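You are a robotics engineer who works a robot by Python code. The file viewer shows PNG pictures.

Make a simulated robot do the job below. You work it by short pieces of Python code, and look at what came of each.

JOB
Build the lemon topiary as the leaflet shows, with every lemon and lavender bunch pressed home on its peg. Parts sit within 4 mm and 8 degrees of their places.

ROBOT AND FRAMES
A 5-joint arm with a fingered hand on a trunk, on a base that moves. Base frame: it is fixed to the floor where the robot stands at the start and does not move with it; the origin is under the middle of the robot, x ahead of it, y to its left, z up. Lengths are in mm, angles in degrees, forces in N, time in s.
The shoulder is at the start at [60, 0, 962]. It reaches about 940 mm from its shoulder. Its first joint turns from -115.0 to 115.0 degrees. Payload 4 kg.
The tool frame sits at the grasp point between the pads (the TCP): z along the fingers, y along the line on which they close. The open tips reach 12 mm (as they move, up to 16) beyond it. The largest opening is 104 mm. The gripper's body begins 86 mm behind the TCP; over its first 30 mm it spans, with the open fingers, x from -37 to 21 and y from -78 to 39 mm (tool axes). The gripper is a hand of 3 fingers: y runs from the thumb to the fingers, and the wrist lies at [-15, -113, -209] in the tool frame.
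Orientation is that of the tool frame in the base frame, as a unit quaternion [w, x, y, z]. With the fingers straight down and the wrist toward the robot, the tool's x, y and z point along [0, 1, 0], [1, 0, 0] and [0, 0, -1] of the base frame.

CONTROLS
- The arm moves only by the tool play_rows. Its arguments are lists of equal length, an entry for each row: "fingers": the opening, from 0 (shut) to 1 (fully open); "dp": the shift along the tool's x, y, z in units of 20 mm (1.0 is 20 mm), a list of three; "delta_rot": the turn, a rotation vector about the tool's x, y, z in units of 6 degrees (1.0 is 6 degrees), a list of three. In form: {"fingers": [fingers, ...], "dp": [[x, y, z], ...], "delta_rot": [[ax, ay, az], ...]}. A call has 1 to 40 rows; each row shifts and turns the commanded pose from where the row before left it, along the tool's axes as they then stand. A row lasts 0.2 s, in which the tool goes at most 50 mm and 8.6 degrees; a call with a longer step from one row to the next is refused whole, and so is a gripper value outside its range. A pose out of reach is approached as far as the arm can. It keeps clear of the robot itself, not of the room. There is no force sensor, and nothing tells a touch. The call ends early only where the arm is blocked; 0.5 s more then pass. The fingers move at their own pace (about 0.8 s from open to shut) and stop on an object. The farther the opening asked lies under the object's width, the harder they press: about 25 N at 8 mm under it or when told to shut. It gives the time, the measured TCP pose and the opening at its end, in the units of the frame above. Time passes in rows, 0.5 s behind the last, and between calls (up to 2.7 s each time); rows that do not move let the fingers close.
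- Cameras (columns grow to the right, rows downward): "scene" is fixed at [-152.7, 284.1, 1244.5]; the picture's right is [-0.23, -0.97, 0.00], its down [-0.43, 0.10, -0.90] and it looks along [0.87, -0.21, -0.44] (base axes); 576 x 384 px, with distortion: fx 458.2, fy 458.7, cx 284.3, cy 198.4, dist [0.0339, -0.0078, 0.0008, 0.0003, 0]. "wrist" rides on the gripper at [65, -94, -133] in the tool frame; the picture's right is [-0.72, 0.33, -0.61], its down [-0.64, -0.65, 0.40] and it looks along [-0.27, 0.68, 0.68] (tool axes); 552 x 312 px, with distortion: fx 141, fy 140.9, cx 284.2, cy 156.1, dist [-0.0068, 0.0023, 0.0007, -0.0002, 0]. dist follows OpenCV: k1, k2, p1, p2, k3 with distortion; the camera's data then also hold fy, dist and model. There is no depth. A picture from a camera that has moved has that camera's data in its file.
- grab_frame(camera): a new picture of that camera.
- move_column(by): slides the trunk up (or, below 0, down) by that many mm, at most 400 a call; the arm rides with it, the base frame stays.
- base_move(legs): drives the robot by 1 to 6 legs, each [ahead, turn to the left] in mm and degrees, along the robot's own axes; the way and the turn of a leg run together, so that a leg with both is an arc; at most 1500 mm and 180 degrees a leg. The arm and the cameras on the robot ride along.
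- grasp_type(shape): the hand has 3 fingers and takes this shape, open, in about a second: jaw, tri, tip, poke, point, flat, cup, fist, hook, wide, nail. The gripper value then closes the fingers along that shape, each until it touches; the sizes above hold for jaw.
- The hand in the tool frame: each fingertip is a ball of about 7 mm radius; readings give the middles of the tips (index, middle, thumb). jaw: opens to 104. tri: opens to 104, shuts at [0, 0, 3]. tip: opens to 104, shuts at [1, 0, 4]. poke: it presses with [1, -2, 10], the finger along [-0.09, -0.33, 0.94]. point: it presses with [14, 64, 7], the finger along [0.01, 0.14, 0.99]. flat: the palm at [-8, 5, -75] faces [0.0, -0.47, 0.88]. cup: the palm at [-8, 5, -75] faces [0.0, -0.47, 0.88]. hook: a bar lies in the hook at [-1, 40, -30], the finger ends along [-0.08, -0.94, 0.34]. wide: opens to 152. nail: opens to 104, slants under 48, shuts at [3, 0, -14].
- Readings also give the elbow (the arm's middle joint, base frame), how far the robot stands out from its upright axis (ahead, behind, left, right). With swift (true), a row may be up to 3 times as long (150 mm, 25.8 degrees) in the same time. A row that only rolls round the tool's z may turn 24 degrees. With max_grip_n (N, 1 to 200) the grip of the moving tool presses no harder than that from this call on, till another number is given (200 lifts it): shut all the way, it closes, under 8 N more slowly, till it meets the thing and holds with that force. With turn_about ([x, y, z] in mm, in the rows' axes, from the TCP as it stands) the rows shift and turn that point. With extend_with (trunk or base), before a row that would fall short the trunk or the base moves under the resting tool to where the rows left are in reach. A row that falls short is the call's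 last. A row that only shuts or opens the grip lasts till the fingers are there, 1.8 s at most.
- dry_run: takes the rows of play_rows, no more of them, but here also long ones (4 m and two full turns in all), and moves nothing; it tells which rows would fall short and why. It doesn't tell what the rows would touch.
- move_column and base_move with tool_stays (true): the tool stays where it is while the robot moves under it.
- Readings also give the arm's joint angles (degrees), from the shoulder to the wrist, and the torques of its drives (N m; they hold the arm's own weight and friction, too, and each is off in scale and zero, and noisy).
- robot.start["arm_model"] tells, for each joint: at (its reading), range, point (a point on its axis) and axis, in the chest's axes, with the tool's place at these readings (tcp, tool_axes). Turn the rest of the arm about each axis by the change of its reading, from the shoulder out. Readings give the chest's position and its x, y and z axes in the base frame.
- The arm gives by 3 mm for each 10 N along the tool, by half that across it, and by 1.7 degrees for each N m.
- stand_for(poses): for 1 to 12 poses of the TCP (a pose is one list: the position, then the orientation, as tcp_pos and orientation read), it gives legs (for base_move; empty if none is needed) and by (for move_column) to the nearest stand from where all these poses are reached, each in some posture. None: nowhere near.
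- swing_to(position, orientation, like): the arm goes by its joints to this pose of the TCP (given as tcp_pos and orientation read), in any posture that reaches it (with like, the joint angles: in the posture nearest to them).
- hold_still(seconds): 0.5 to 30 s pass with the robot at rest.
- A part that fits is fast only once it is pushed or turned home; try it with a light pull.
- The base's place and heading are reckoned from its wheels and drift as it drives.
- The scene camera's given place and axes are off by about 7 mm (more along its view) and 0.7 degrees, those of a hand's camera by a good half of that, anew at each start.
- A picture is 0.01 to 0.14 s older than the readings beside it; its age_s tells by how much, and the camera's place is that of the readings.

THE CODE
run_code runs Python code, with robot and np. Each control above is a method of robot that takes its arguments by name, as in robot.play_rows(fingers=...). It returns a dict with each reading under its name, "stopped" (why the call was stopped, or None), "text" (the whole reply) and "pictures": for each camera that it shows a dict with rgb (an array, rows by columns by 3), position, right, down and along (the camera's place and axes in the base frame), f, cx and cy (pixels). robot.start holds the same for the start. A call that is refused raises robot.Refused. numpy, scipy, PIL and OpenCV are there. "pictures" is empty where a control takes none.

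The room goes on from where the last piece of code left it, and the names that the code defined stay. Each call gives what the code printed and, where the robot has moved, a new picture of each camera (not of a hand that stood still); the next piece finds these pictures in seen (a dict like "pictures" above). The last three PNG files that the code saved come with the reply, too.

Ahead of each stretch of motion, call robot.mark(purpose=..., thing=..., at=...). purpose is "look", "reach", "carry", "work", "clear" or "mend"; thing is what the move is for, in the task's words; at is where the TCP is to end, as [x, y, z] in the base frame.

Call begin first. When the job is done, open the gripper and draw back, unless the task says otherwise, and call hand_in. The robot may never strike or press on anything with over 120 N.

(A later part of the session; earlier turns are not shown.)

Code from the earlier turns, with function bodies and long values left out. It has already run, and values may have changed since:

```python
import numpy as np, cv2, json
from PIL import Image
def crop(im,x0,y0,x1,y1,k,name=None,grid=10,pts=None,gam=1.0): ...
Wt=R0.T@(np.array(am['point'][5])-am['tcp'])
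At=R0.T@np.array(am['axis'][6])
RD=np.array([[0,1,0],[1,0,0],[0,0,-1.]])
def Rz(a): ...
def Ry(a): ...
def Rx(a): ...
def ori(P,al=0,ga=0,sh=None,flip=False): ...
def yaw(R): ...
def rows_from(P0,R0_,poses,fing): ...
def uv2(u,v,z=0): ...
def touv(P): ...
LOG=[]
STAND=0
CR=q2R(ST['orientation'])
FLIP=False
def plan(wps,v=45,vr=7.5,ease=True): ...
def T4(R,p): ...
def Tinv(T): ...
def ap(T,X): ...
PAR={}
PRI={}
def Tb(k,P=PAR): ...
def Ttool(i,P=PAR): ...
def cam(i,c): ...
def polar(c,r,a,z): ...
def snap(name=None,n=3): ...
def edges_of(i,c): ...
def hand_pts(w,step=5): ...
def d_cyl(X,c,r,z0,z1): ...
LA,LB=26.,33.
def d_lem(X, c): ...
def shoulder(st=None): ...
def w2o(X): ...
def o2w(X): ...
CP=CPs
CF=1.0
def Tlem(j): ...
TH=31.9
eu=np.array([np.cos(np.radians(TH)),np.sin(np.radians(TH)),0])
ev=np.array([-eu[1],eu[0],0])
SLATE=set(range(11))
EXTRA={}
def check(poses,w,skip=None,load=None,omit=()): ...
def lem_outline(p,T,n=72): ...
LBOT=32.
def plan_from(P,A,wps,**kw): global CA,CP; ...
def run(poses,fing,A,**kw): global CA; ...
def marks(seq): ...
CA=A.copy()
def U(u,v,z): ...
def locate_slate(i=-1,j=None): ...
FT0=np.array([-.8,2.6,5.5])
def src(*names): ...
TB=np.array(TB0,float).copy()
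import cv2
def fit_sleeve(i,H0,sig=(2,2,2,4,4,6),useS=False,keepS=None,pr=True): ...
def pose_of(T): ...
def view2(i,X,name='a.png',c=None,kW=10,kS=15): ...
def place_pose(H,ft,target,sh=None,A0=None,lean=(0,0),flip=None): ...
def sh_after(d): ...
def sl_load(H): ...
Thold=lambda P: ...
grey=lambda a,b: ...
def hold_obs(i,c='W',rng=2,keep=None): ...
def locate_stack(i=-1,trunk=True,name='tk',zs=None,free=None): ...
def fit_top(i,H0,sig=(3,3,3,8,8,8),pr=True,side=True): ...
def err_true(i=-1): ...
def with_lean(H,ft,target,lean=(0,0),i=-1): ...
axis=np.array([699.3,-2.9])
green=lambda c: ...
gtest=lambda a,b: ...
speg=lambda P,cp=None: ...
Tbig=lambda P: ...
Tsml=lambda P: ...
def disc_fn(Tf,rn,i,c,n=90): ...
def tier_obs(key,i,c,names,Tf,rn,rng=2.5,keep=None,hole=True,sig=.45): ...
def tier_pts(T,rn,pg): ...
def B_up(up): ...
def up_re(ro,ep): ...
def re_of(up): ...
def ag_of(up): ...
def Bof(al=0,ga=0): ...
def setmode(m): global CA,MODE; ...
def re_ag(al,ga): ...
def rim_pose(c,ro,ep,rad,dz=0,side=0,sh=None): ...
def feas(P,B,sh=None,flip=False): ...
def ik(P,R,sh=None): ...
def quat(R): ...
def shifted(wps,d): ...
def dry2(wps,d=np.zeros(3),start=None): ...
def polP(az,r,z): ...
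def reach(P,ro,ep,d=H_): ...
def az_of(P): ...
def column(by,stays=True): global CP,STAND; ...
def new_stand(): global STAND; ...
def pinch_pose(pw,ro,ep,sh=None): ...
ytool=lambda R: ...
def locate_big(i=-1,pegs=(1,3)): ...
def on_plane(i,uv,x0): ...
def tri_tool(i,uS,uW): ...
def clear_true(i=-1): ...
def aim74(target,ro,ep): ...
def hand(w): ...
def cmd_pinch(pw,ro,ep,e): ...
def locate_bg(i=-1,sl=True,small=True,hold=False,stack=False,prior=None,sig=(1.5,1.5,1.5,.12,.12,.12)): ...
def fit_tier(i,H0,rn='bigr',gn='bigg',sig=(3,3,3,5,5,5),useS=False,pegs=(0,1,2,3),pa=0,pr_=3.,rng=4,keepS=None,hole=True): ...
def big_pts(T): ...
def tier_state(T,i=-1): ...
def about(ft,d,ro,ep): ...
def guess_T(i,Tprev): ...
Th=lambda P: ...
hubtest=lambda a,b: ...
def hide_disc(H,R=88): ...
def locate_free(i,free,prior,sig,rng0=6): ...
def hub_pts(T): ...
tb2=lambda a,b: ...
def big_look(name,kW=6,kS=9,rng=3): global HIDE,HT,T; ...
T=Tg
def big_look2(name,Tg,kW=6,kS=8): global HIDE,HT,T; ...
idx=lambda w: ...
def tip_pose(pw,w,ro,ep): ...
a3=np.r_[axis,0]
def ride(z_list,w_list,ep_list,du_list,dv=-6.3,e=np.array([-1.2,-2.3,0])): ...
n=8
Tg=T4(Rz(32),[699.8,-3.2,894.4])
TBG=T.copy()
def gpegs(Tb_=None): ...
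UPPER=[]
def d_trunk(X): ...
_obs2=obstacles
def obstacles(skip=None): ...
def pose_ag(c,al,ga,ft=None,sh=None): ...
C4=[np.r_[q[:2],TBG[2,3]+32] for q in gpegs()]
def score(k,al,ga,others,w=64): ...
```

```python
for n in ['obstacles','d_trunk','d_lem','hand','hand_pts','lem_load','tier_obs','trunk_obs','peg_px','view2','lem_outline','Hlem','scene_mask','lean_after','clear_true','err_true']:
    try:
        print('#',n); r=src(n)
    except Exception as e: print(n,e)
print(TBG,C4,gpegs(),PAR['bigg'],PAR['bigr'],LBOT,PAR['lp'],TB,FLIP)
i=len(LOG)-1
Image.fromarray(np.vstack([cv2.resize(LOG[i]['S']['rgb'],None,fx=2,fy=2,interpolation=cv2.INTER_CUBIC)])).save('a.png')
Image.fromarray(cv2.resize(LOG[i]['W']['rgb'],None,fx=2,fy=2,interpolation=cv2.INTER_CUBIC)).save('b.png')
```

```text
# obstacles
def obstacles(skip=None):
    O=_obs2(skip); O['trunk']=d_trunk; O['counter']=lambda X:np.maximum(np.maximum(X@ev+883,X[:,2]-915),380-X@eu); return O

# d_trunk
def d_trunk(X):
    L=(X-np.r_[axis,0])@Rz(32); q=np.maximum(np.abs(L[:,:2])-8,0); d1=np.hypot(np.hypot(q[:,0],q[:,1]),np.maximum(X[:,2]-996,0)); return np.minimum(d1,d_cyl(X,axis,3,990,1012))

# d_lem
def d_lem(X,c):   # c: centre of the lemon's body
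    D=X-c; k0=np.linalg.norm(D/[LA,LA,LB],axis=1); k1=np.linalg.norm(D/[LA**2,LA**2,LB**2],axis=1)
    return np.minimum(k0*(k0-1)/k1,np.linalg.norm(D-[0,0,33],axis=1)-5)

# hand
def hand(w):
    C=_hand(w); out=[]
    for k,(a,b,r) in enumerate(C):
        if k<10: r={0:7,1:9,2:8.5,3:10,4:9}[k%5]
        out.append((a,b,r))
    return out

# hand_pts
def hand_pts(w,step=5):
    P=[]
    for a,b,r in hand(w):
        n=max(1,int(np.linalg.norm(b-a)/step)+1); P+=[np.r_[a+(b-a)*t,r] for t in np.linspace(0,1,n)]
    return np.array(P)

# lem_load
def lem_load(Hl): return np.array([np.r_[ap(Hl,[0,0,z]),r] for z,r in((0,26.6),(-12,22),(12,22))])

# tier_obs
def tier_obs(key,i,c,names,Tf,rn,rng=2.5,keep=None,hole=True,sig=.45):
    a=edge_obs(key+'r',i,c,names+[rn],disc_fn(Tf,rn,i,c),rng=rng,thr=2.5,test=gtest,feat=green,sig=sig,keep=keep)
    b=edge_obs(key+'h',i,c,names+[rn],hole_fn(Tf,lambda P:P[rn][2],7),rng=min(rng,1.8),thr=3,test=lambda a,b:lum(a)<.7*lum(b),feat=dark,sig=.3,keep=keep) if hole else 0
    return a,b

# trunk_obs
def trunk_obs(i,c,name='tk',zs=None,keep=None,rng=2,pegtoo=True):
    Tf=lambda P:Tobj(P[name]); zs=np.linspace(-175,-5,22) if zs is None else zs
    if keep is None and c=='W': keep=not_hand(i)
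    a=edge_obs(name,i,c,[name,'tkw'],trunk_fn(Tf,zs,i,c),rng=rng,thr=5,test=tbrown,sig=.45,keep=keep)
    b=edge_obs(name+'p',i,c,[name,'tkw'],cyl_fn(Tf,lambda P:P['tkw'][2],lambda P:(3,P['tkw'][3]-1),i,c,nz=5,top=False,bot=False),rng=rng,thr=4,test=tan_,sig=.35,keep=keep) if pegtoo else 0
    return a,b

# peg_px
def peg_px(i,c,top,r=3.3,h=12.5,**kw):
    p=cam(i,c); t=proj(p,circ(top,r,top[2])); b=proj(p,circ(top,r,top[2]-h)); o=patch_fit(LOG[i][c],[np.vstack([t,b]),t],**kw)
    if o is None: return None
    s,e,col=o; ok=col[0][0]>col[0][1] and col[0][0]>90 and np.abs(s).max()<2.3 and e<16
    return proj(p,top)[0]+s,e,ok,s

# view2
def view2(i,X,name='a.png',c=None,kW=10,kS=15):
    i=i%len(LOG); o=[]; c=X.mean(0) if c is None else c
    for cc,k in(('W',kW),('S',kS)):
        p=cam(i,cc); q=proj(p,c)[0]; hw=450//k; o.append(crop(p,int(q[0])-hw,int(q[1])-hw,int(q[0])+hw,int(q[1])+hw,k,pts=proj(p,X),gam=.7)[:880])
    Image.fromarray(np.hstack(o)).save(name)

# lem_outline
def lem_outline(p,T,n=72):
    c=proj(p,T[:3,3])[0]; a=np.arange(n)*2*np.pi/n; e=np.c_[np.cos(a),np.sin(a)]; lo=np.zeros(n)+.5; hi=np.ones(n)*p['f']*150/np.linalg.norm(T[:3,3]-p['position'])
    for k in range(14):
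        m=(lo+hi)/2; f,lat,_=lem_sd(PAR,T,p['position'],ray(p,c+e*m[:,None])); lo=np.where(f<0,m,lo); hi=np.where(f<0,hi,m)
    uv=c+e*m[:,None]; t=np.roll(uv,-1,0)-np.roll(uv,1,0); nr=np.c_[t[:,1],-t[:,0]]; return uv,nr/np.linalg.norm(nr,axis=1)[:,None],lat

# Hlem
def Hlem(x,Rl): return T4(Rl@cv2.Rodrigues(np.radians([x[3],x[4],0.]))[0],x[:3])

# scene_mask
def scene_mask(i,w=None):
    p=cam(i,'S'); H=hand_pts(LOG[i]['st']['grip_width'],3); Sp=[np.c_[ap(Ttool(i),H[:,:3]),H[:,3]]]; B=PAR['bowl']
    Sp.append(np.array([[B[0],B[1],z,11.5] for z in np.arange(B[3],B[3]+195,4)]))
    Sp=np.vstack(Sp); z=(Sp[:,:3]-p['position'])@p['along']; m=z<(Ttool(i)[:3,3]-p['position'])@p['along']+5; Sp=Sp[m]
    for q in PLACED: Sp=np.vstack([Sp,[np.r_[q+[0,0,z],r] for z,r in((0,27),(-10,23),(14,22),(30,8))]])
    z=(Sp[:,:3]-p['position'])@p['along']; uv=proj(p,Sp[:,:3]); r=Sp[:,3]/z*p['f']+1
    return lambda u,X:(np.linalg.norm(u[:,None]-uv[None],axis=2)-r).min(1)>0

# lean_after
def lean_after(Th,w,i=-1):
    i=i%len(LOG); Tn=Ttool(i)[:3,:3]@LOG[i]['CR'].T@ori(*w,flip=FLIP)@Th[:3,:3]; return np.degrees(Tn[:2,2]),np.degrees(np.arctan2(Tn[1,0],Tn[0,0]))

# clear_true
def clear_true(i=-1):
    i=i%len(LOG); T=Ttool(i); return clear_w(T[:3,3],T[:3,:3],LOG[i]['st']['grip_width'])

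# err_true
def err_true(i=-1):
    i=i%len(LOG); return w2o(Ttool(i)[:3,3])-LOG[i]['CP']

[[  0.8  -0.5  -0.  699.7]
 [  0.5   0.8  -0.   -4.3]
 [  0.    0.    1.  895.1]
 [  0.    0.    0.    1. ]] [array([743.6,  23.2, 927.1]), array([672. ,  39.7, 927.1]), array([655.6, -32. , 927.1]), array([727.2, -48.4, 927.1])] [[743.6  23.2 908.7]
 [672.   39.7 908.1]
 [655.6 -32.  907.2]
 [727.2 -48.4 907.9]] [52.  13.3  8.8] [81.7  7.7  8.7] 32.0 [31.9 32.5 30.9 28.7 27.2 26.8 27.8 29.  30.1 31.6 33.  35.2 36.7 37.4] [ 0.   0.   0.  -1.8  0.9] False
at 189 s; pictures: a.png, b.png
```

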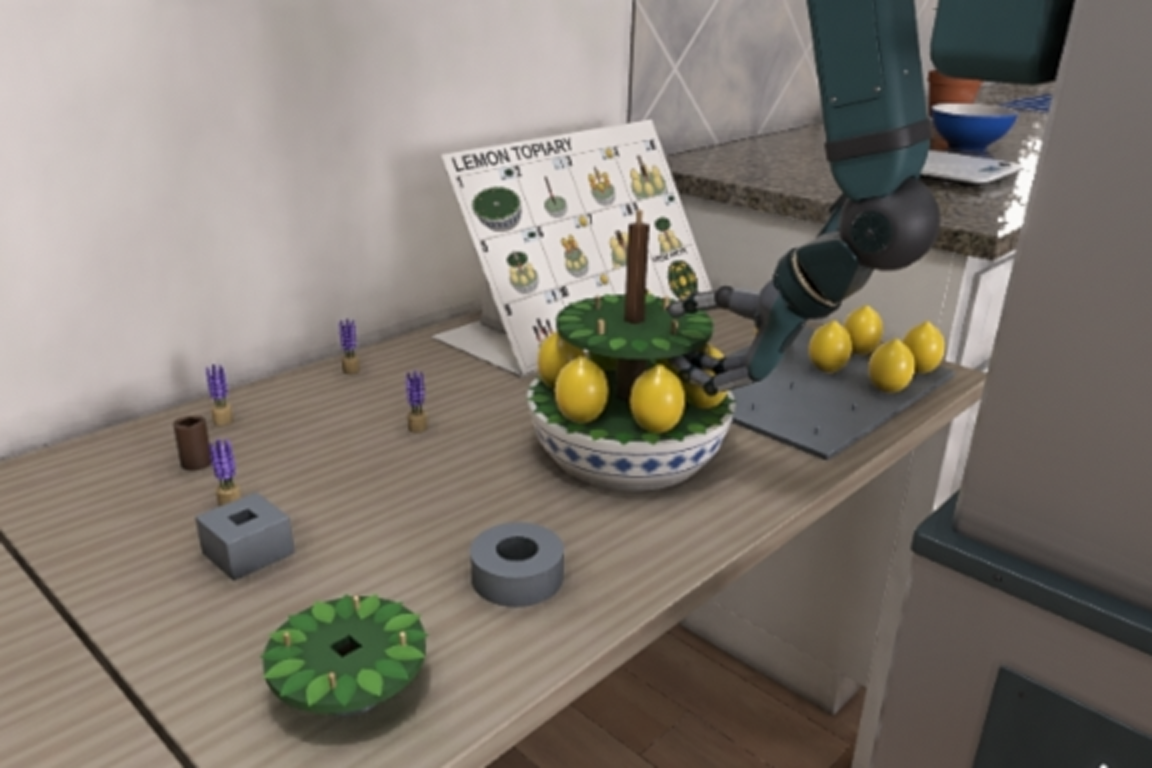

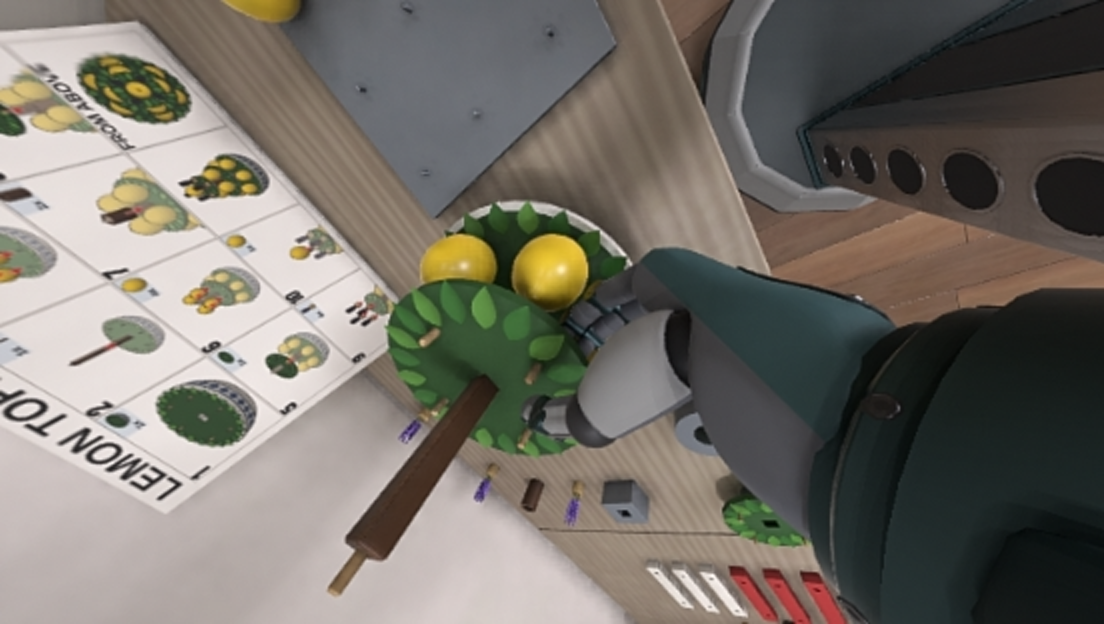

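```python
als=np.arange(-75,76,7.5); gas=np.arange(-30,61,7.5)
print('     ',' '.join('%4d'%a for a in als))
for ga in gas:
    print('%5.1f'%ga,' '.join('%4d'%min(score(0,al,ga,[])) for al in als))
print(shoulder(),touv(shoulder()[:2]) if True else 0)
for a,b,r in hand(64): print(a.round(0),b.round(0),r)
```

```text
-75  -67  -60  -52  -45  -37  -30  -22  -15   -7    0    7   15   22   30   37   45   52   60   67   75
-30.0    0    0    0   -1   -2   -4  -10  -12   -9  -10  -10  -11  -10   -9   -8   -8   -6   -5   -4   -4   -8
-22.5    1    1    1    0   -2   -3   -6   -7   -8  -10  -10  -10  -10   -8   -8   -7   -5   -4   -3   -3   -3
-15.0    2    1    0   -1   -3   -5   -8  -11  -13  -15  -15  -15  -15  -13  -10   -7   -6   -5   -4   -3   -3
 -7.5    2    1   -1   -3   -5   -9  -13  -15  -15  -16  -17  -17  -15  -15  -15  -12   -8   -5   -4   -3   -3
  0.0    1   -1   -3   -5   -9  -14  -15  -15  -15  -15  -14  -14  -15  -15  -15  -15  -12   -8   -5   -4   -3
  7.5    0   -2   -4   -8  -13  -15  -15  -15  -12  -11  -10  -11  -12  -12  -15  -15  -15  -11   -8   -5   -4
 15.0   -2   -4   -6  -11  -15  -15  -15   -9   -5   -4   -6   -5   -5   -8  -12  -15  -15  -15  -11   -7   -5
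 22.5   -3   -5   -9  -14  -15  -15  -11   -3    3    2   -2    1    3   -1   -6  -14  -15  -15  -12  -10   -7
 30.0   -4   -6  -11  -15  -15  -15   -8    1    6    7    0    6    5    4   -2  -11  -15  -15  -15  -12   -9
 37.5   -5   -8  -13  -15  -15  -15   -8    0    2    3   -9    3    1    0   -2  -10  -15  -15  -15  -12  -12
 45.0   -8  -10  -14  -15  -16  -15  -11   -6   -3   -4   -8   -1   -2   -4   -5  -11  -14  -14  -14  -13  -14
 52.5  -11  -11  -15  -15  -15  -16  -16  -15  -16  -15  -10   -8   -7   -8  -10  -13  -14  -14  -14  -13  -12
 60.0  -13  -13  -14  -15  -15  -15  -15  -15  -14  -12  -12  -12  -12  -12  -14  -14  -14  -14  -14  -13  -13
[ 273.1 -307.8 1360.5] [  69.2 -405.6]
[ 6. 39.  4.] [ 6. 43. -6.] 7
[ 6. 43. -6.] [ 6. 43. -6.] 9
[ 6. 43. -6.] [  7.  44. -30.] 8.5
[  7.  44. -30.] [  7.  44. -30.] 10
[  7.  44. -30.] [ 12.  22. -71.] 9
[-12.  39.   4.] [-12.  47.  -6.] 7
[-12.  47.  -6.] [-12.  47.  -6.] 9
[-12.  47.  -6.] [-11.  53. -30.] 8.5
[-11.  53. -30.] [-11.  53. -30.] 10
[-11.  53. -30.] [ -8.  31. -71.] 9
[  0. -39.   4.] [  0. -43. -11.] 7.7
[  0. -43. -11.] [  0. -43. -11.] 10
[  0. -43. -11.] [  0. -46. -48.] 8
[  0. -46. -48.] [  0. -46. -48.] 12
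[  2. -40. -62.] [  3. -33. -92.] 15
[  8.  22. -88.] [   8.  -45. -122.] 16
[-20.  22. -88.] [ -20.  -45. -122.] 16
[ -15.  -51. -127.] [ -15.  -77. -161.] 34
[ -15.  -89. -177.] [ -15. -113. -209.] 39
[  70. -103. -143.] [  70. -103. -143.] 18
[  70. -103. -143.] [ -15.  -68. -149.] 6
at 189 s; pictures: none, as the robot has not moved
```

```python
print(At,Wt,LA,LB)
for i,d in enumerate(LOG):
    nm=d.get('name')
    if nm and ('gripped' in nm or 'pressed' in nm): print(i,nm,np.round(ag_of(d['CR'][2]),1),d['st']['chest position'],d['st']['joint angles'],d['st']['grip_width'])
print([ (j['at'],j['range']) for j in robot.start['arm_model']['joints']] if 'joints' in robot.start['arm_model'] else robot.start['arm_model'])
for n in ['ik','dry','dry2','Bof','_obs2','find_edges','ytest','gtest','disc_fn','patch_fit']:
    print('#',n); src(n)
```

```text
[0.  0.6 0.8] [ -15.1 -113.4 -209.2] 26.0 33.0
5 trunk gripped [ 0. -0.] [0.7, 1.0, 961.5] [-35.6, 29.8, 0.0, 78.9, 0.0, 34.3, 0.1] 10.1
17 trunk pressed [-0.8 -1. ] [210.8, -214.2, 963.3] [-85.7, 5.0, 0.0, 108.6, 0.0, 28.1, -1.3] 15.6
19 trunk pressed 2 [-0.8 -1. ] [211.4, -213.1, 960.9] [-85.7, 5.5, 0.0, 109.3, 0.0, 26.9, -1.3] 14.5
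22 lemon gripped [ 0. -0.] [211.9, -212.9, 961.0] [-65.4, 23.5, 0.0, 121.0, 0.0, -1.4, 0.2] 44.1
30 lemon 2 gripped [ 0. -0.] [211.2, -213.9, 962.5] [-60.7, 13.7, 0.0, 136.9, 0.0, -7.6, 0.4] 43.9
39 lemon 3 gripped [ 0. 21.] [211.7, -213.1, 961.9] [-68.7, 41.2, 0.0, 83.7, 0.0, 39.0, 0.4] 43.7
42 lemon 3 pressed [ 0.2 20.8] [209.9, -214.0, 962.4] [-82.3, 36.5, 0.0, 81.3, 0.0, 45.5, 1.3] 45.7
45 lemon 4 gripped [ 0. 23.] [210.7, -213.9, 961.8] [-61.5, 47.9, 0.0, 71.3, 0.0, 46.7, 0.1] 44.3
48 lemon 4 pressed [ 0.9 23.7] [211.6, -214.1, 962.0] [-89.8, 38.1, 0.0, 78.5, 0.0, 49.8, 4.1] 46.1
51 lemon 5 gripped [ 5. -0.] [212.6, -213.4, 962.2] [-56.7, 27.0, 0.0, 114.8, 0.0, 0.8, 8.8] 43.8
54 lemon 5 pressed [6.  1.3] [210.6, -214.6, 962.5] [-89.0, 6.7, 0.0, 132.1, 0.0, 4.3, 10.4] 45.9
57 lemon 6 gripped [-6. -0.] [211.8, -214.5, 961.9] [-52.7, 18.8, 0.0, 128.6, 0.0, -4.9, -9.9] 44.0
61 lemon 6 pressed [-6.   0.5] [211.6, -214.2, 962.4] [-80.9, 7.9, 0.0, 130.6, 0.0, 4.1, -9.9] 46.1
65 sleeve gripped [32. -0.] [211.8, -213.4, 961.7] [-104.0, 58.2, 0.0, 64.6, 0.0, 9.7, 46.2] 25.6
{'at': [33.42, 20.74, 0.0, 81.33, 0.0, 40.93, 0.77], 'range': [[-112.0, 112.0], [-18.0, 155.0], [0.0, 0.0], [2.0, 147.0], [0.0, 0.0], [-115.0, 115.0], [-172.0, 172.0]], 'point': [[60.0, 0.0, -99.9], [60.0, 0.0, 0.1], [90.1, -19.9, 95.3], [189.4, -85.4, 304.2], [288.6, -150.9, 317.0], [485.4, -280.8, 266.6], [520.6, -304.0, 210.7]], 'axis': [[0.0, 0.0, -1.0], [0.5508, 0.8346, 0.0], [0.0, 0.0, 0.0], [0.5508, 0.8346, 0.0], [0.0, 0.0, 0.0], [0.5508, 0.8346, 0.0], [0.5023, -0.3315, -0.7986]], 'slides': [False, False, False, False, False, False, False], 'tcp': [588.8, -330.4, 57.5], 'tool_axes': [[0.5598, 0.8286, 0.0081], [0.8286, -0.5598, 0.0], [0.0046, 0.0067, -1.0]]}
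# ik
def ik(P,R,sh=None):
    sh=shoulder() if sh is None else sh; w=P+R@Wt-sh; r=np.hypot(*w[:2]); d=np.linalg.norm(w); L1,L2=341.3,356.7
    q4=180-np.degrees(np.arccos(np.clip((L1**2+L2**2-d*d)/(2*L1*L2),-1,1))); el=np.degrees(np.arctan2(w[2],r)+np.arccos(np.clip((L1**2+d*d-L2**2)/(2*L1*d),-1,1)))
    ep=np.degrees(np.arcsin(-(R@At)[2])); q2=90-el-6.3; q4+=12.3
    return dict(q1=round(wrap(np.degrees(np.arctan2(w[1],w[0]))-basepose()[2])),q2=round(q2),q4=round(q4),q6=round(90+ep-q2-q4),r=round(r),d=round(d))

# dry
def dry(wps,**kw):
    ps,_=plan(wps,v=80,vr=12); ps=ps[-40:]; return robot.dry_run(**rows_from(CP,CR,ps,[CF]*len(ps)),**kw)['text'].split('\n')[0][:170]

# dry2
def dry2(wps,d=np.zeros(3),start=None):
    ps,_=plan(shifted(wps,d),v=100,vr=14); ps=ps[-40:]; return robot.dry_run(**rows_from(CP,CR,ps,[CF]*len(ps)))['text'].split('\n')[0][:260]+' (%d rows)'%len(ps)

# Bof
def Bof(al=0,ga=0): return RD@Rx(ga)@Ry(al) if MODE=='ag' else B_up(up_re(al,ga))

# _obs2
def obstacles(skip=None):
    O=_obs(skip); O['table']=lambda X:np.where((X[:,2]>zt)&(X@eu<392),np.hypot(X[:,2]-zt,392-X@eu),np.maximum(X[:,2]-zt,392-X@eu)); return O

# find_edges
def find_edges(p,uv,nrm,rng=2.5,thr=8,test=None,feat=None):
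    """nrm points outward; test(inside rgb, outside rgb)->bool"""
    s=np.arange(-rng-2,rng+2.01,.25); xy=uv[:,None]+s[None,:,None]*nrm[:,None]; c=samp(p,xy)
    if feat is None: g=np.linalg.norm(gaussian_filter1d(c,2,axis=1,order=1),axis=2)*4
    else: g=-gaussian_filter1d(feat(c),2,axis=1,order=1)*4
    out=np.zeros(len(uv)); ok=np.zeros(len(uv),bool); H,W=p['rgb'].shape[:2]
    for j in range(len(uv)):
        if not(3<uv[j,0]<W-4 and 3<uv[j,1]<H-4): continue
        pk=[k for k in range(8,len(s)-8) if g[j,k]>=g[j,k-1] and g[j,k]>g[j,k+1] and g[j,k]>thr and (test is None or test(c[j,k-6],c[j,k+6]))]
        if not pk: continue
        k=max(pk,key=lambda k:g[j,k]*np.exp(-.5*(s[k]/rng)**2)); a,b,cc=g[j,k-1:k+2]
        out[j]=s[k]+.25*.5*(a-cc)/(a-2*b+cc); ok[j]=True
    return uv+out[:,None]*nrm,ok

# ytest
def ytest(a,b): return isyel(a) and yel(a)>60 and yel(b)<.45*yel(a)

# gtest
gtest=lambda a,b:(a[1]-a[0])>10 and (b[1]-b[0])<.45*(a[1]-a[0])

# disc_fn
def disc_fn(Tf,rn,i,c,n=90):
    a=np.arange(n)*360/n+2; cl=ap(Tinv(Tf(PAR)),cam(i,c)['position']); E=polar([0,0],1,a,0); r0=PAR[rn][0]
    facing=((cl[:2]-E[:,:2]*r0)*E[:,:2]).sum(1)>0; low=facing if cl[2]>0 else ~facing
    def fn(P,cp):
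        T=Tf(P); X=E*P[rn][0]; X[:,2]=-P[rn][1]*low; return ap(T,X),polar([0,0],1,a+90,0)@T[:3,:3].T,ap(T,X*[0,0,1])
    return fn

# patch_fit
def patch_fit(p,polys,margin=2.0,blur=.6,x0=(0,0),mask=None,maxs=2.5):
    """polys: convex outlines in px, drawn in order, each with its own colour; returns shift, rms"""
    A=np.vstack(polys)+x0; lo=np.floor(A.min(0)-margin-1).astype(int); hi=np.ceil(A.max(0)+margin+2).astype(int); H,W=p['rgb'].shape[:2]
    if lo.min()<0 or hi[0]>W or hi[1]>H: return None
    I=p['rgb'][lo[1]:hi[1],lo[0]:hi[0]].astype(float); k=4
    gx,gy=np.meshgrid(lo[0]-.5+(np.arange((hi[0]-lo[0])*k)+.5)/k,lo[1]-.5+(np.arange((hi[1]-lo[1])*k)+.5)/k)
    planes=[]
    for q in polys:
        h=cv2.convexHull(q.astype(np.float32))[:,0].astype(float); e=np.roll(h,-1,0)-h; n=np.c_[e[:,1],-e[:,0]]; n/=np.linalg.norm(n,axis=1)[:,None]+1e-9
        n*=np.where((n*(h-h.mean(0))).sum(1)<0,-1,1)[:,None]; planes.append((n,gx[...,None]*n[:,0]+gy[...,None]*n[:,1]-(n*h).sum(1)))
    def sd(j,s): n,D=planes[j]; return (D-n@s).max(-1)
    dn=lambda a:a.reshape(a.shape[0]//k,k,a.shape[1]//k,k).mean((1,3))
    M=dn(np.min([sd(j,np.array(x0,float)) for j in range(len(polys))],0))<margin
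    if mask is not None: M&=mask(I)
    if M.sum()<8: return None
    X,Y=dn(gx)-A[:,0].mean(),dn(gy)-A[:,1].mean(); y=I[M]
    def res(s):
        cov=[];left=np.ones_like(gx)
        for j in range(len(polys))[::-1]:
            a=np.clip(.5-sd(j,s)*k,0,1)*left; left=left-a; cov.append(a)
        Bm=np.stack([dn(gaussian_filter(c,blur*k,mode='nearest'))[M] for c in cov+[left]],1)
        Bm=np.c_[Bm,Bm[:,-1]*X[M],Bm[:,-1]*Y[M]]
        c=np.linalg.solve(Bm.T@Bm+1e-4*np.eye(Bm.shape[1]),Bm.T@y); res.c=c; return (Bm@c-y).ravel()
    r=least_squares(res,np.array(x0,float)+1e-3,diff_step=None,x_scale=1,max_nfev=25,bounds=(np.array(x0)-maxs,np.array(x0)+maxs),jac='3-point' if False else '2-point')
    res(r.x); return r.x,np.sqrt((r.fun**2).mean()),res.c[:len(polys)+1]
at 189 s; pictures: none, as the robot has not moved
```

```python
def score2(k,al,ga,others,w=60,dzs=(0,25,50,80)):
    P,R=pose_ag(C4[k],al,ga); H=hand_pts(w,4); out=[]
    for dz in dzs:
        X=ap(Tb(STAND),H[:,:3]@R.T+P+[0,0,dz]); out.append([(d_trunk(X)-H[:,3]).min(),(EXTRA['big'](X)-H[:,3]).min(),min([(d_lem(X,C4[j])-H[:,3]).min() for j in others]+[99])])
    return np.min(out,0).round().astype(int).tolist()
als=np.arange(-18,19,3); gas=np.arange(22,37,2)
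print('     ',' '.join('%10d'%a for a in als))
for ga in gas:
    print('%5.1f'%ga,' '.join('%3d/%2d/%3d'%(*score2(0,al,ga,[])[:2],yaw(Tb(STAND)[:3,:3]@pose_ag(C4[0],al,ga)[1])-TH) for al in als))
def pick_clear(j,al,ga,rest,w=71):
    c=np.r_[PAR['L%d'%j],PAR['lz'][0]]; P,R=pose_ag(c,al,ga); H=hand_pts(w,4); out=[]
    for dz in (0,20,40):
        X=ap(Tb(STAND),H[:,:3]@R.T+P+[0,0,dz]); out.append([(X[:,2]-746-H[:,3]).min(),min([(d_lem(X,np.r_[PAR['L%d'%k],PAR['lz'][0]])-H[:,3]).min() for k in rest if k!=j]+[99])])
    return np.min(out,0).round().astype(int).tolist(),ik(P,R,shoulder()-[0,0,180])
for al,ga in((-9,28),(9,28),(-12,28),(12,28)):
    for j in SLATE: print(al,ga,j,pick_clear(j,al,ga,SLATE))
```

```text
-18        -15        -12         -9         -6         -3          0          3          6          9         12         15         18
 22.0   1/11/ 46   3/11/ 41   4/12/ 35   4/12/ 28   1/12/ 20   0/13/ 11  -1/13/  1   0/13/ -8   1/12/-17   3/11/-25   5/11/-32   4/10/-38   2/10/-43
 24.0   3/10/ 50   5/10/ 45   6/11/ 39   6/11/ 32   3/11/ 23   1/12/ 12   0/12/  1   1/11/ -9   2/11/-20   5/10/-29   7/10/-36   6/ 9/-42   4/ 9/-46
 26.0   5/ 9/ 54   7/ 9/ 50   9/10/ 44   8/10/ 36   5/10/ 26   2/10/ 14   1/11/  1   2/10/-11   4/10/-23   7/ 9/-33   9/ 9/-40   8/ 8/-46   6/ 8/-51
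 28.0   6/ 8/ 60   9/ 8/ 55  11/ 8/ 49  11/ 9/ 41   7/ 9/ 31   3/ 9/ 17   1/10/  1   3/ 9/-14   7/ 9/-28  10/ 8/-38  12/ 8/-46  10/ 7/-51   8/ 7/-55
 30.0   6/ 7/ 65  10/ 7/ 62  13/ 7/ 56  14/ 8/ 49  11/ 8/ 37   5/ 8/ 21   2/ 9/  1   4/ 8/-18  10/ 8/-34  14/ 7/-45  14/ 7/-52  12/ 6/-57  10/ 6/-61
 32.0   7/ 6/ 72  10/ 6/ 69  14/ 6/ 65  17/ 7/ 58  16/ 7/ 47   9/ 7/ 28   3/ 8/  1   8/ 7/-25  15/ 7/-43  18/ 6/-54  16/ 6/-61  14/ 5/-65  12/ 5/-67
 34.0   7/ 5/ 79  10/ 5/ 77  14/ 5/ 75  18/ 6/ 70  21/ 6/ 61  15/ 6/ 42   4/ 7/  1  14/ 6/-39  21/ 6/-57  20/ 5/-66  18/ 5/-70  16/ 4/-73  13/ 4/-74
 36.0   6/ 4/ 87  10/ 4/ 87  13/ 4/ 86  17/ 5/ 85  21/ 5/ 82  25/ 5/ 72   5/ 6/  1  27/ 5/-67  25/ 5/-77  23/ 4/-80  19/ 4/-81  16/ 3/-81  12/ 3/-81
-9 28 2 ([6, 17], {'q1': 61, 'q2': 76, 'q4': 54, 'q6': 38, 'r': 633, 'd': 652})
-9 28 5 ([6, -14], {'q1': 57, 'q2': 65, 'q4': 79, 'q6': 24, 'r': 560, 'd': 582})
-9 28 6 ([6, 16], {'q1': 51, 'q2': 72, 'q4': 63, 'q6': 33, 'r': 611, 'd': 632})
-9 28 9 ([6, -13], {'q1': 52, 'q2': 58, 'q4': 97, 'q6': 13, 'r': 491, 'd': 517})
-9 28 10 ([6, -10], {'q1': 45, 'q2': 64, 'q4': 82, 'q6': 22, 'r': 549, 'd': 571})
9 28 2 ([6, 49], {'q1': 57, 'q2': 73, 'q4': 62, 'q6': 33, 'r': 613, 'd': 634})
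9 28 5 ([6, -15], {'q1': 52, 'q2': 63, 'q4': 84, 'q6': 20, 'r': 540, 'd': 564})
9 28 6 ([6, 17], {'q1': 46, 'q2': 70, 'q4': 69, 'q6': 29, 'r': 591, 'd': 613})
9 28 9 ([6, -14], {'q1': 46, 'q2': 57, 'q4': 101, 'q6': 10, 'r': 471, 'd': 499})
9 28 10 ([6, 16], {'q1': 40, 'q2': 62, 'q4': 87, 'q6': 19, 'r': 529, 'd': 553})
-12 28 2 ([6, 18], {'q1': 62, 'q2': 75, 'q4': 58, 'q6': 34, 'r': 622, 'd': 643})
-12 28 5 ([6, -10], {'q1': 58, 'q2': 64, 'q4': 82, 'q6': 20, 'r': 550, 'd': 573})
-12 28 6 ([6, 16], {'q1': 51, 'q2': 71, 'q4': 66, 'q6': 29, 'r': 601, 'd': 622})
-12 28 9 ([6, -12], {'q1': 53, 'q2': 57, 'q4': 99, 'q6': 10, 'r': 481, 'd': 507})
-12 28 10 ([6, -14], {'q1': 46, 'q2': 63, 'q4': 85, 'q6': 18, 'r': 539, 'd': 562})
12 28 2 ([5, 46], {'q1': 57, 'q2': 71, 'q4': 66, 'q6': 29, 'r': 600, 'd': 622})
12 28 5 ([5, -12], {'q1': 52, 'q2': 62, 'q4': 88, 'q6': 16, 'r': 527, 'd': 553})
12 28 6 ([5, 16], {'q1': 46, 'q2': 68, 'q4': 73, 'q6': 25, 'r': 578, 'd': 602})
12 28 9 ([5, -8], {'q1': 46, 'q2': 56, 'q4': 104, 'q6': 6, 'r': 458, 'd': 487})
12 28 10 ([5, 16], {'q1': 40, 'q2': 61, 'q4': 91, 'q6': 15, 'r': 516, 'd': 542})
at 189 s; pictures: none, as the robot has not moved
```

```python
def pick_clear(j,al,ga,rest,w=71):
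    c=np.r_[PAR['L%d'%j],PAR['lz'][0]]; P,R=pose_ag(c,al,ga); H=hand_pts(w,4); out=[]
    for dz in (0,20,40):
        X=ap(Tb(STAND),H[:,:3]@R.T+P+[0,0,dz]); out.append([(X[:,2]-746-H[:,3]).min(),min([(d_lem(X,np.r_[PAR['L%d'%k],PAR['lz'][0]])-H[:,3]).min() for k in rest if k!=j]+[99])])
    return np.min(out,0).round().astype(int).tolist(),ik(P,R)
for al in (-25,-30,-35,-40,35):
    for ga in (0,5,10,15):
        P,R=pose_ag(C4[2],al,ga); cp=ap(Tb(STAND),P+R@[65,-94,-133])-C4[2]
        print(al,ga,'place',score2(2,al,ga,[],62),'cam',np.r_[cp[:2]@eu[:2],cp[:2]@ev[:2],cp[2]].round(),ik(P,R)['d'],'pick2',pick_clear(2,al,ga,SLATE))
print(score2(0,-12,26,[2]),pick_clear(5,-12,26,SLATE-{2}))
for k in (1,3):
    for al in (-20,-10,0,10,20):
        print(k,al,[score2(k,al,ga,[0,2],62) for ga in (0,10,20)])
```

```text
-25 0 place [3, 23, 99] cam [-146.   44.   98.] 406 pick2 ([23, 3], {'q1': 61, 'q2': 96, 'q4': 62, 'q6': -21, 'r': 507, 'd': 635})
-25 5 place [4, 20, 99] cam [-141.   41.  106.] 413 pick2 ([19, 5], {'q1': 61, 'q2': 95, 'q4': 59, 'q6': -14, 'r': 522, 'd': 641})
-25 10 place [6, 17, 99] cam [-137.   38.  113.] 421 pick2 ([16, 8], {'q1': 62, 'q2': 96, 'q4': 56, 'q6': -7, 'r': 536, 'd': 648})
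-25 15 place [9, 14, 99] cam [-132.   33.  119.] 430 pick2 ([13, 11], {'q1': 62, 'q2': 96, 'q4': 52, 'q6': 0, 'r': 550, 'd': 656})
-30 0 place [6, 22, 99] cam [-154.   38.   87.] 402 pick2 ([22, 2], {'q1': 61, 'q2': 96, 'q4': 63, 'q6': -25, 'r': 497, 'd': 631})
-30 5 place [7, 19, 99] cam [-150.   35.   95.] 408 pick2 ([19, 4], {'q1': 62, 'q2': 96, 'q4': 61, 'q6': -19, 'r': 510, 'd': 636})
-30 10 place [10, 16, 99] cam [-146.   30.  102.] 414 pick2 ([15, 7], {'q1': 62, 'q2': 95, 'q4': 59, 'q6': -12, 'r': 523, 'd': 642})
-30 15 place [13, 13, 99] cam [-143.   25.  109.] 421 pick2 ([12, 11], {'q1': 62, 'q2': 96, 'q4': 56, 'q6': -6, 'r': 535, 'd': 648})
-35 0 place [8, 22, 99] cam [-161.   32.   76.] 399 pick2 ([22, 1], {'q1': 62, 'q2': 97, 'q4': 64, 'q6': -30, 'r': 486, 'd': 629})
-35 5 place [10, 19, 99] cam [-158.   28.   84.] 403 pick2 ([18, 4], {'q1': 62, 'q2': 96, 'q4': 63, 'q6': -24, 'r': 498, 'd': 632})
-35 10 place [13, 16, 99] cam [-155.   23.   91.] 408 pick2 ([15, 7], {'q1': 62, 'q2': 96, 'q4': 61, 'q6': -18, 'r': 509, 'd': 636})
-35 15 place [16, 13, 99] cam [-151.   17.   98.] 413 pick2 ([12, 11], {'q1': 62, 'q2': 96, 'q4': 59, 'q6': -13, 'r': 520, 'd': 641})
-40 0 place [11, 21, 99] cam [-168.   26.   64.] 398 pick2 ([21, 1], {'q1': 62, 'q2': 98, 'q4': 65, 'q6': -34, 'r': 475, 'd': 627})
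-40 5 place [13, 18, 99] cam [-165.   22.   72.] 399 pick2 ([18, 3], {'q1': 62, 'q2': 97, 'q4': 64, 'q6': -29, 'r': 485, 'd': 629})
-40 10 place [15, 15, 99] cam [-162.   17.   80.] 402 pick2 ([14, 6], {'q1': 62, 'q2': 96, 'q4': 63, 'q6': -24, 'r': 496, 'd': 631})
-40 15 place [18, 12, 99] cam [-159.   11.   87.] 406 pick2 ([11, 10], {'q1': 63, 'q2': 96, 'q4': 61, 'q6': -19, 'r': 505, 'd': 635})
35 0 place [11, 20, 99] cam [-91.  40. 151.] 398 pick2 ([20, 27], {'q1': 57, 'q2': 99, 'q4': 64, 'q6': -32, 'r': 471, 'd': 628})
35 5 place [13, 17, 99] cam [-79.  36. 159.] 399 pick2 ([16, 29], {'q1': 57, 'q2': 98, 'q4': 64, 'q6': -26, 'r': 481, 'd': 629})
35 10 place [15, 14, 99] cam [-67.  31. 166.] 402 pick2 ([13, 30], {'q1': 57, 'q2': 97, 'q4': 63, 'q6': -21, 'r': 490, 'd': 631})
35 15 place [18, 11, 99] cam [-55.  25. 171.] 404 pick2 ([9, 27], {'q1': 57, 'q2': 96, 'q4': 62, 'q6': -16, 'r': 499, 'd': 634})
[9, 10, 49] ([7, 15], {'q1': 57, 'q2': 92, 'q4': 58, 'q6': 15, 'r': 545, 'd': 643})
1 -20 [[27, 24, 1], [22, 17, 1], [14, 12, 4]]
1 -10 [[35, 25, 7], [32, 19, 6], [25, 13, 6]]
1 0 [[18, 26, 13], [23, 20, 12], [30, 14, 12]]
1 10 [[-2, 24, 1], [0, 18, -4], [1, 12, -16]]
1 20 [[-16, 22, -7], [-12, 16, -15], [-7, 10, -15]]
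3 -20 [[-10, 24, -1], [-14, 17, -5], [-16, 12, -17]]
3 -10 [[9, 25, 5], [10, 19, 0], [9, 13, -9]]
3 0 [[28, 26, 14], [31, 20, 15], [28, 14, 14]]
3 10 [[37, 24, 7], [33, 18, 6], [27, 12, 6]]
3 20 [[29, 22, 2], [24, 16, 2], [17, 10, 5]]
at 189 s; pictures: none, as the robot has not moved
```

```python
al,ga=-36,15
G,Rg=pose_ag(np.r_[PAR['L2'],PAR['lz'][0]],al,ga); Ar=re_ag(al,ga); print(G,Ar)
zb=-(Rg[:,2]+[0,0,-1]); zb/=np.linalg.norm(zb)
rad=(CP-shoulder())*[1,1,0]; rad/=np.linalg.norm(rad)
wps=[(CP-rad*22+[0,0,3],*CA),(CP-rad*48+[0,0,14],CA[0],CA[1]),(U(462,-410,960),140,48),(U(480,-520,975),65,48),(U(535,-640,940),-10,46),(G+zb*85,*Ar),(G+zb*42,*Ar),(G,*Ar)]
ps,A=plan(wps,v=42,vr=8.2); print(len(ps))
k1=5
for k in range(0,len(ps),3): print(k,touv(ap(Tb(STAND),ps[k][0])[:2]).round(),ps[k][0][2].round(),ik(*ps[k]),check(ps[k:k+3],33 if k<k1 else 71))
print(robot.dry_run(**rows_from(CP,CR,ps[-40:],[CF]*len(ps[-40:])))['text'][:300])
```

```text
[ 914.7 -279.4  782.4] [-65.2  51.2]
32
0 [ 503. -371.] 904.0 {'q1': 95, 'q2': 78, 'q4': 123, 'q6': -64, 'r': 248, 'd': 397} {'bowl': 47, 'placed': 17, 'big': 1}
3 [ 464. -400.] 953.0 {'q1': 89, 'q2': 71, 'q4': 135, 'q6': -68, 'r': 209, 'd': 333} {'big': 52}
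6 [ 460. -432.] 966.0 {'q1': 82, 'q2': 67, 'q4': 138, 'q6': -67, 'r': 211, 'd': 320} {}
9 [ 467. -476.] 973.0 {'q1': 74, 'q2': 63, 'q4': 137, 'q6': -62, 'r': 235, 'd': 324} {}
12 [ 480. -520.] 975.0 {'q1': 68, 'q2': 59, 'q4': 134, 'q6': -54, 'r': 270, 'd': 342} {}
15 [ 493. -567.] 969.0 {'q1': 64, 'q2': 57, 'q4': 128, 'q6': -48, 'r': 309, 'd': 371} {}
18 [ 510. -612.] 955.0 {'q1': 61, 'q2': 59, 'q4': 120, 'q6': -43, 'r': 350, 'd': 410} {}
21 [ 538. -642.] 939.0 {'q1': 62, 'q2': 63, 'q4': 112, 'q6': -38, 'r': 391, 'd': 452} {}
24 [ 568. -658.] 924.0 {'q1': 63, 'q2': 66, 'q4': 103, 'q6': -31, 'r': 431, 'd': 492} {}
27 [ 603. -675.] 898.0 {'q1': 65, 'q2': 72, 'q4': 90, 'q6': -23, 'r': 475, 'd': 542} {'slate': 27}
30 [ 627. -712.] 794.0 {'q1': 63, 'q2': 93, 'q4': 63, 'q6': -15, 'r': 514, 'd': 631} {'table': 20, 'slate': 7}
would fall short: row 4, 5, 6, 7, 8, 10, 12, 14, 16, 19, 22, 24, 26, 28, 31 (row 4: the arm would meet the robot's body; short by 6.0 mm and 4.0 degrees; another posture of the arm reaches the last pose; with extend_with the robot looks for a place from which the rows are in reach)
fingertips at the
at 189 s; pictures: scene, wrist
```

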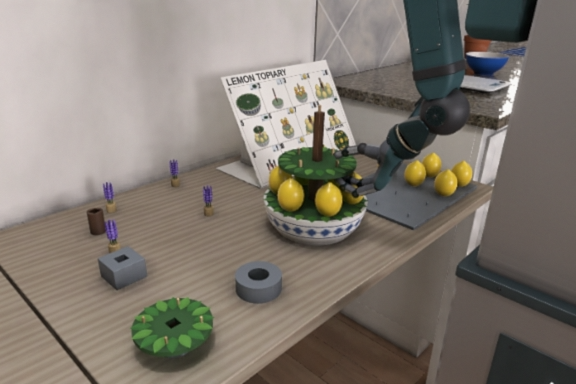

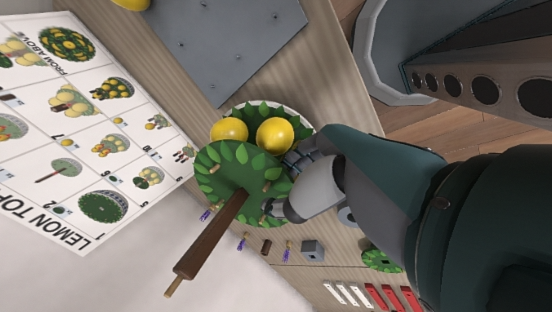

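```python
wps=[(CP-rad*20,*CA),(CP-rad*38+[0,0,8],CA[0],CA[1]+5),(U(488,-435,925),140,60),(U(505,-520,935),65,58),(U(545,-620,920),-15,52),(G+zb*85,*Ar),(G+zb*42,*Ar),(G,*Ar)]
ps,A=plan(wps,v=42,vr=8.2); print(len(ps))
for k in range(0,len(ps),2): print(k,touv(ap(Tb(STAND),ps[k][0])[:2]).round(),ps[k][0][2].round(),ik(*ps[k]),check(ps[k:k+2],33 if k<k1 else 71))
print(robot.dry_run(**rows_from(CP,CR,ps[-40:],[CF]*len(ps[-40:])))['text'][:300]); print(clear_true(),err_true())
```

```text
32
0 [ 503. -371.] 901.0 {'q1': 95, 'q2': 78, 'q4': 123, 'q6': -64, 'r': 248, 'd': 399} {'bowl': 44, 'placed': 15, 'big': 3}
2 [ 482. -403.] 919.0 {'q1': 90, 'q2': 69, 'q4': 129, 'q6': -50, 'r': 256, 'd': 366} {'placed': 34, 'big': 30}
4 [ 488. -435.] 925.0 {'q1': 83, 'q2': 66, 'q4': 128, 'q6': -45, 'r': 272, 'd': 369} {'placed': 41, 'big': 40}
6 [ 492. -462.] 929.0 {'q1': 78, 'q2': 65, 'q4': 128, 'q6': -43, 'r': 282, 'd': 373} {'big': 59}
8 [ 495. -482.] 932.0 {'q1': 75, 'q2': 63, 'q4': 127, 'q6': -41, 'r': 295, 'd': 378} {}
10 [ 500. -501.] 934.0 {'q1': 72, 'q2': 62, 'q4': 125, 'q6': -38, 'r': 310, 'd': 387} {}
12 [ 505. -520.] 935.0 {'q1': 69, 'q2': 61, 'q4': 123, 'q6': -36, 'r': 328, 'd': 398} {}
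14 [ 511. -542.] 934.0 {'q1': 67, 'q2': 61, 'q4': 120, 'q6': -34, 'r': 345, 'd': 411} {}
16 [ 516. -564.] 932.0 {'q1': 66, 'q2': 61, 'q4': 118, 'q6': -33, 'r': 361, 'd': 424} {}
18 [ 524. -585.] 928.0 {'q1': 65, 'q2': 62, 'q4': 115, 'q6': -33, 'r': 377, 'd': 438} {}
20 [ 534. -606.] 924.0 {'q1': 64, 'q2': 63, 'q4': 111, 'q6': -31, 'r': 394, 'd': 455} {}
22 [ 549. -624.] 919.0 {'q1': 64, 'q2': 65, 'q4': 106, 'q6': -29, 'r': 415, 'd': 476} {}
24 [ 568. -640.] 912.0 {'q1': 65, 'q2': 67, 'q4': 101, 'q6': -26, 'r': 437, 'd': 499} {}
26 [ 591. -656.] 902.0 {'q1': 65, 'q2': 70, 'q4': 94, 'q6': -23, 'r': 461, 'd': 526} {}
28 [ 623. -684.] 869.0 {'q1': 65, 'q2': 79, 'q4': 81, 'q6': -19, 'r': 498, 'd': 576} {'slate': 26}
30 [ 627. -713.] 794.0 {'q1': 63, 'q2': 93, 'q4': 63, 'q6': -15, 'r': 514, 'd': 631} {'table': 20, 'slate': 7}
every row is in reach
fingertips at the last pose, as now bent (base frame): [[926.0, -258.0, 769.0], [939.0, -265.0, 778.0], [902.0, -298.0, 785.0]]
{'trunk': 45, 'bowl': 41, 'placed': 6, 'sl1': 46, 'big': 3} [ 1.2 -0.9 -0.3]
at 189 s; pictures: scene, wrist
```

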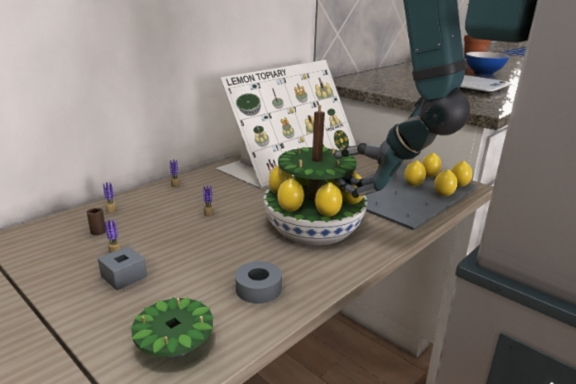

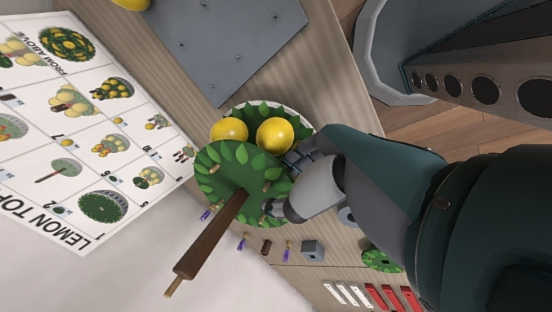

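```python
P1=CP-rad*36+[0,0,2]
p1=[(p,ori(p,*CA)) for p in (CP-rad*10,CP-rad*23,P1)]
p2,A=plan_from(P1,CA,[(CP-rad*44+[0,0,10],CA[0]-6,CA[1]+5)]+wps[2:],v=42,vr=8.2)
print(check(p1,33),check(p2[:3],40),check(p2[3:],71))
fs=[CF]*2+[.4,.5,.6]+[.68]*(len(p2)-5)
r=marks([(dict(purpose='clear',thing='big tier',at=P1.tolist()),p1,[CF]*3),(dict(purpose='reach',thing='lemon',at=G.tolist()),p2,fs)]); CA[:]=A
setmode('ag'); print(CA)
snap('around lemon 7'); i=len(LOG)-1; HIDE=None; locate_slate(j=2); print('lemon in tool',ap(Tinv(Ttool(i)),np.r_[PAR['L2'],PAR['lz'][0]]))
crop(LOG[i]['W'],150,40,430,290,4,'a.png',pts=edges_of(i,'W'))
```

```text
{'trunk': 55, 'bowl': 42, 'placed': 11, 'sl1': 57, 'big': 2} {'bowl': 55, 'placed': 29, 'big': 20} {'table': 20, 'slate': 7, 'placed': 39, 'big': 49}
t 197.0 stop None tcp [ 915.2 -276.4  781. ] err [ 0.5  3.  -1.4] rot err [0.34, -0.07, -0.2] w 70.0 q [-62.7, 95.7, 0.0, 59.5, 0.0, -14.0, -64.7] chest [240.9, -257.3, 1360.0]
[-36.1  15.1]
[10, 24, 15, 0, 0] (0, 0) n91 [1.97, 3.32, -1.39, -0.07, -0.08, -0.28] +- [0.12, 0.07, 0.27, 0.09, 0.09, 0.08]
lemon in tool [-3.9 -3.6  8. ]
at 197 s; pictures: scene, wrist, a.png
```

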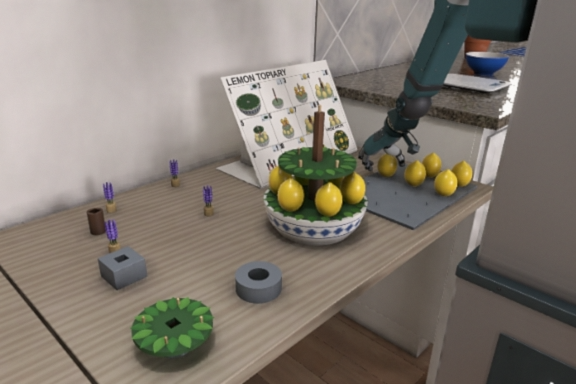

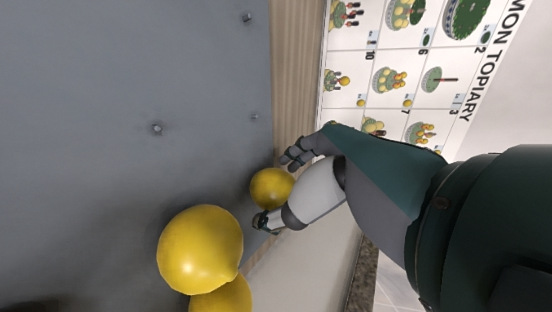

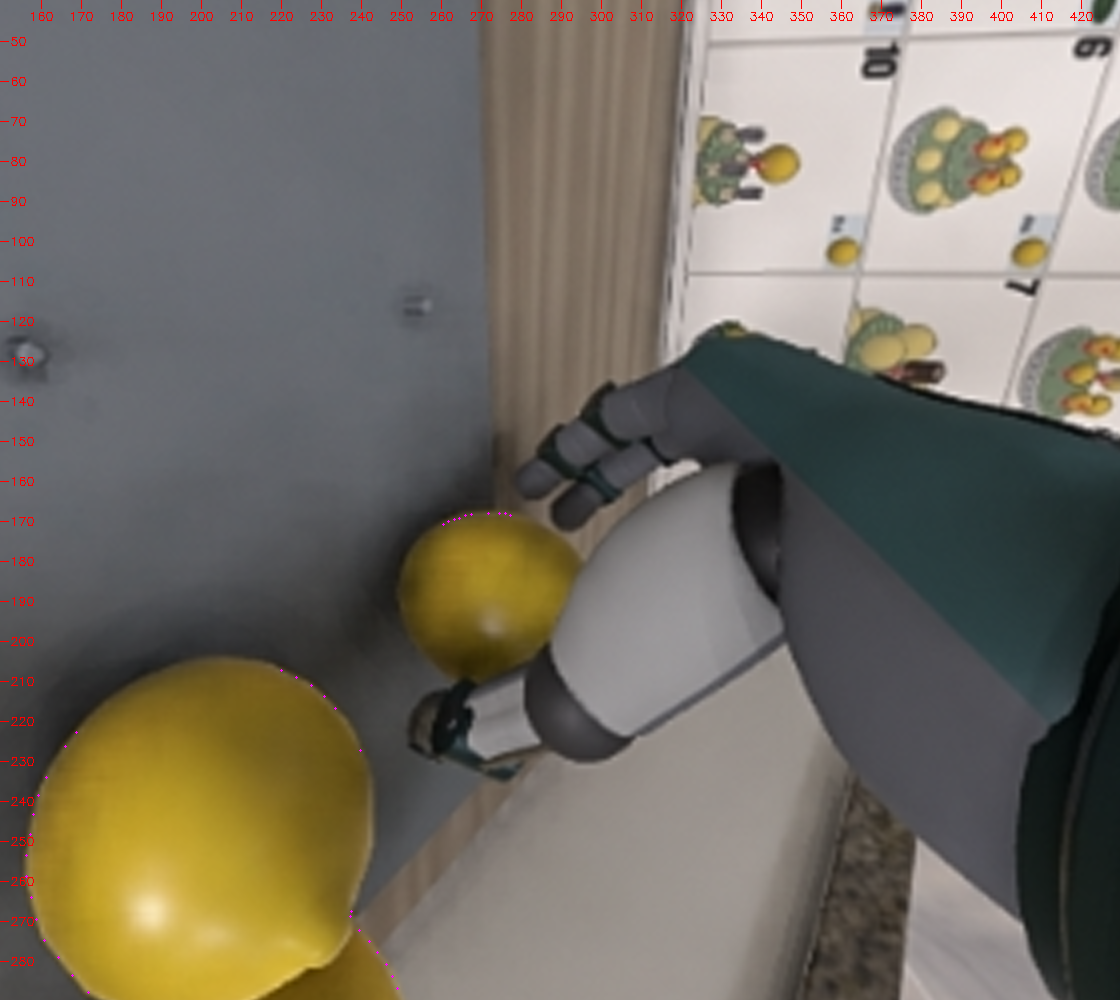

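```python
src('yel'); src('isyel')
i=len(LOG)-1; p=LOG[i]['W']
for uv in [(252,188),(256,200),(265,208),(246,188),(250,205),(272,172),(272,163),(290,180),(236,240),(247,240),(200,207),(200,199)]: print(uv,p['rgb'][uv[1],uv[0]])
pts=np.vstack([lem_outline(cam(i,'W'),Tlem(k)(PAR),90)[0] for k in (2,5,6)])
crop(LOG[i]['W'],150,140,330,312,6,'a.png',pts=pts,gam=.7); print(PRI['n%d'%i])
```

```text
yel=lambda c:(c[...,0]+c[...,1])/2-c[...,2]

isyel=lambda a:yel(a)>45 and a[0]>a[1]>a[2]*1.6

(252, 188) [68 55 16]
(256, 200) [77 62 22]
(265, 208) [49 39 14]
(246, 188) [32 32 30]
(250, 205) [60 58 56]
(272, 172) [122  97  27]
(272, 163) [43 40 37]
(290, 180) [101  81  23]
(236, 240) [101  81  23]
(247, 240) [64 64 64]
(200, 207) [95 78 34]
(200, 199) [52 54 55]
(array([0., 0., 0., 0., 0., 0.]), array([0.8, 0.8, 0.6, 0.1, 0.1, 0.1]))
at 197 s; pictures: a.png
```

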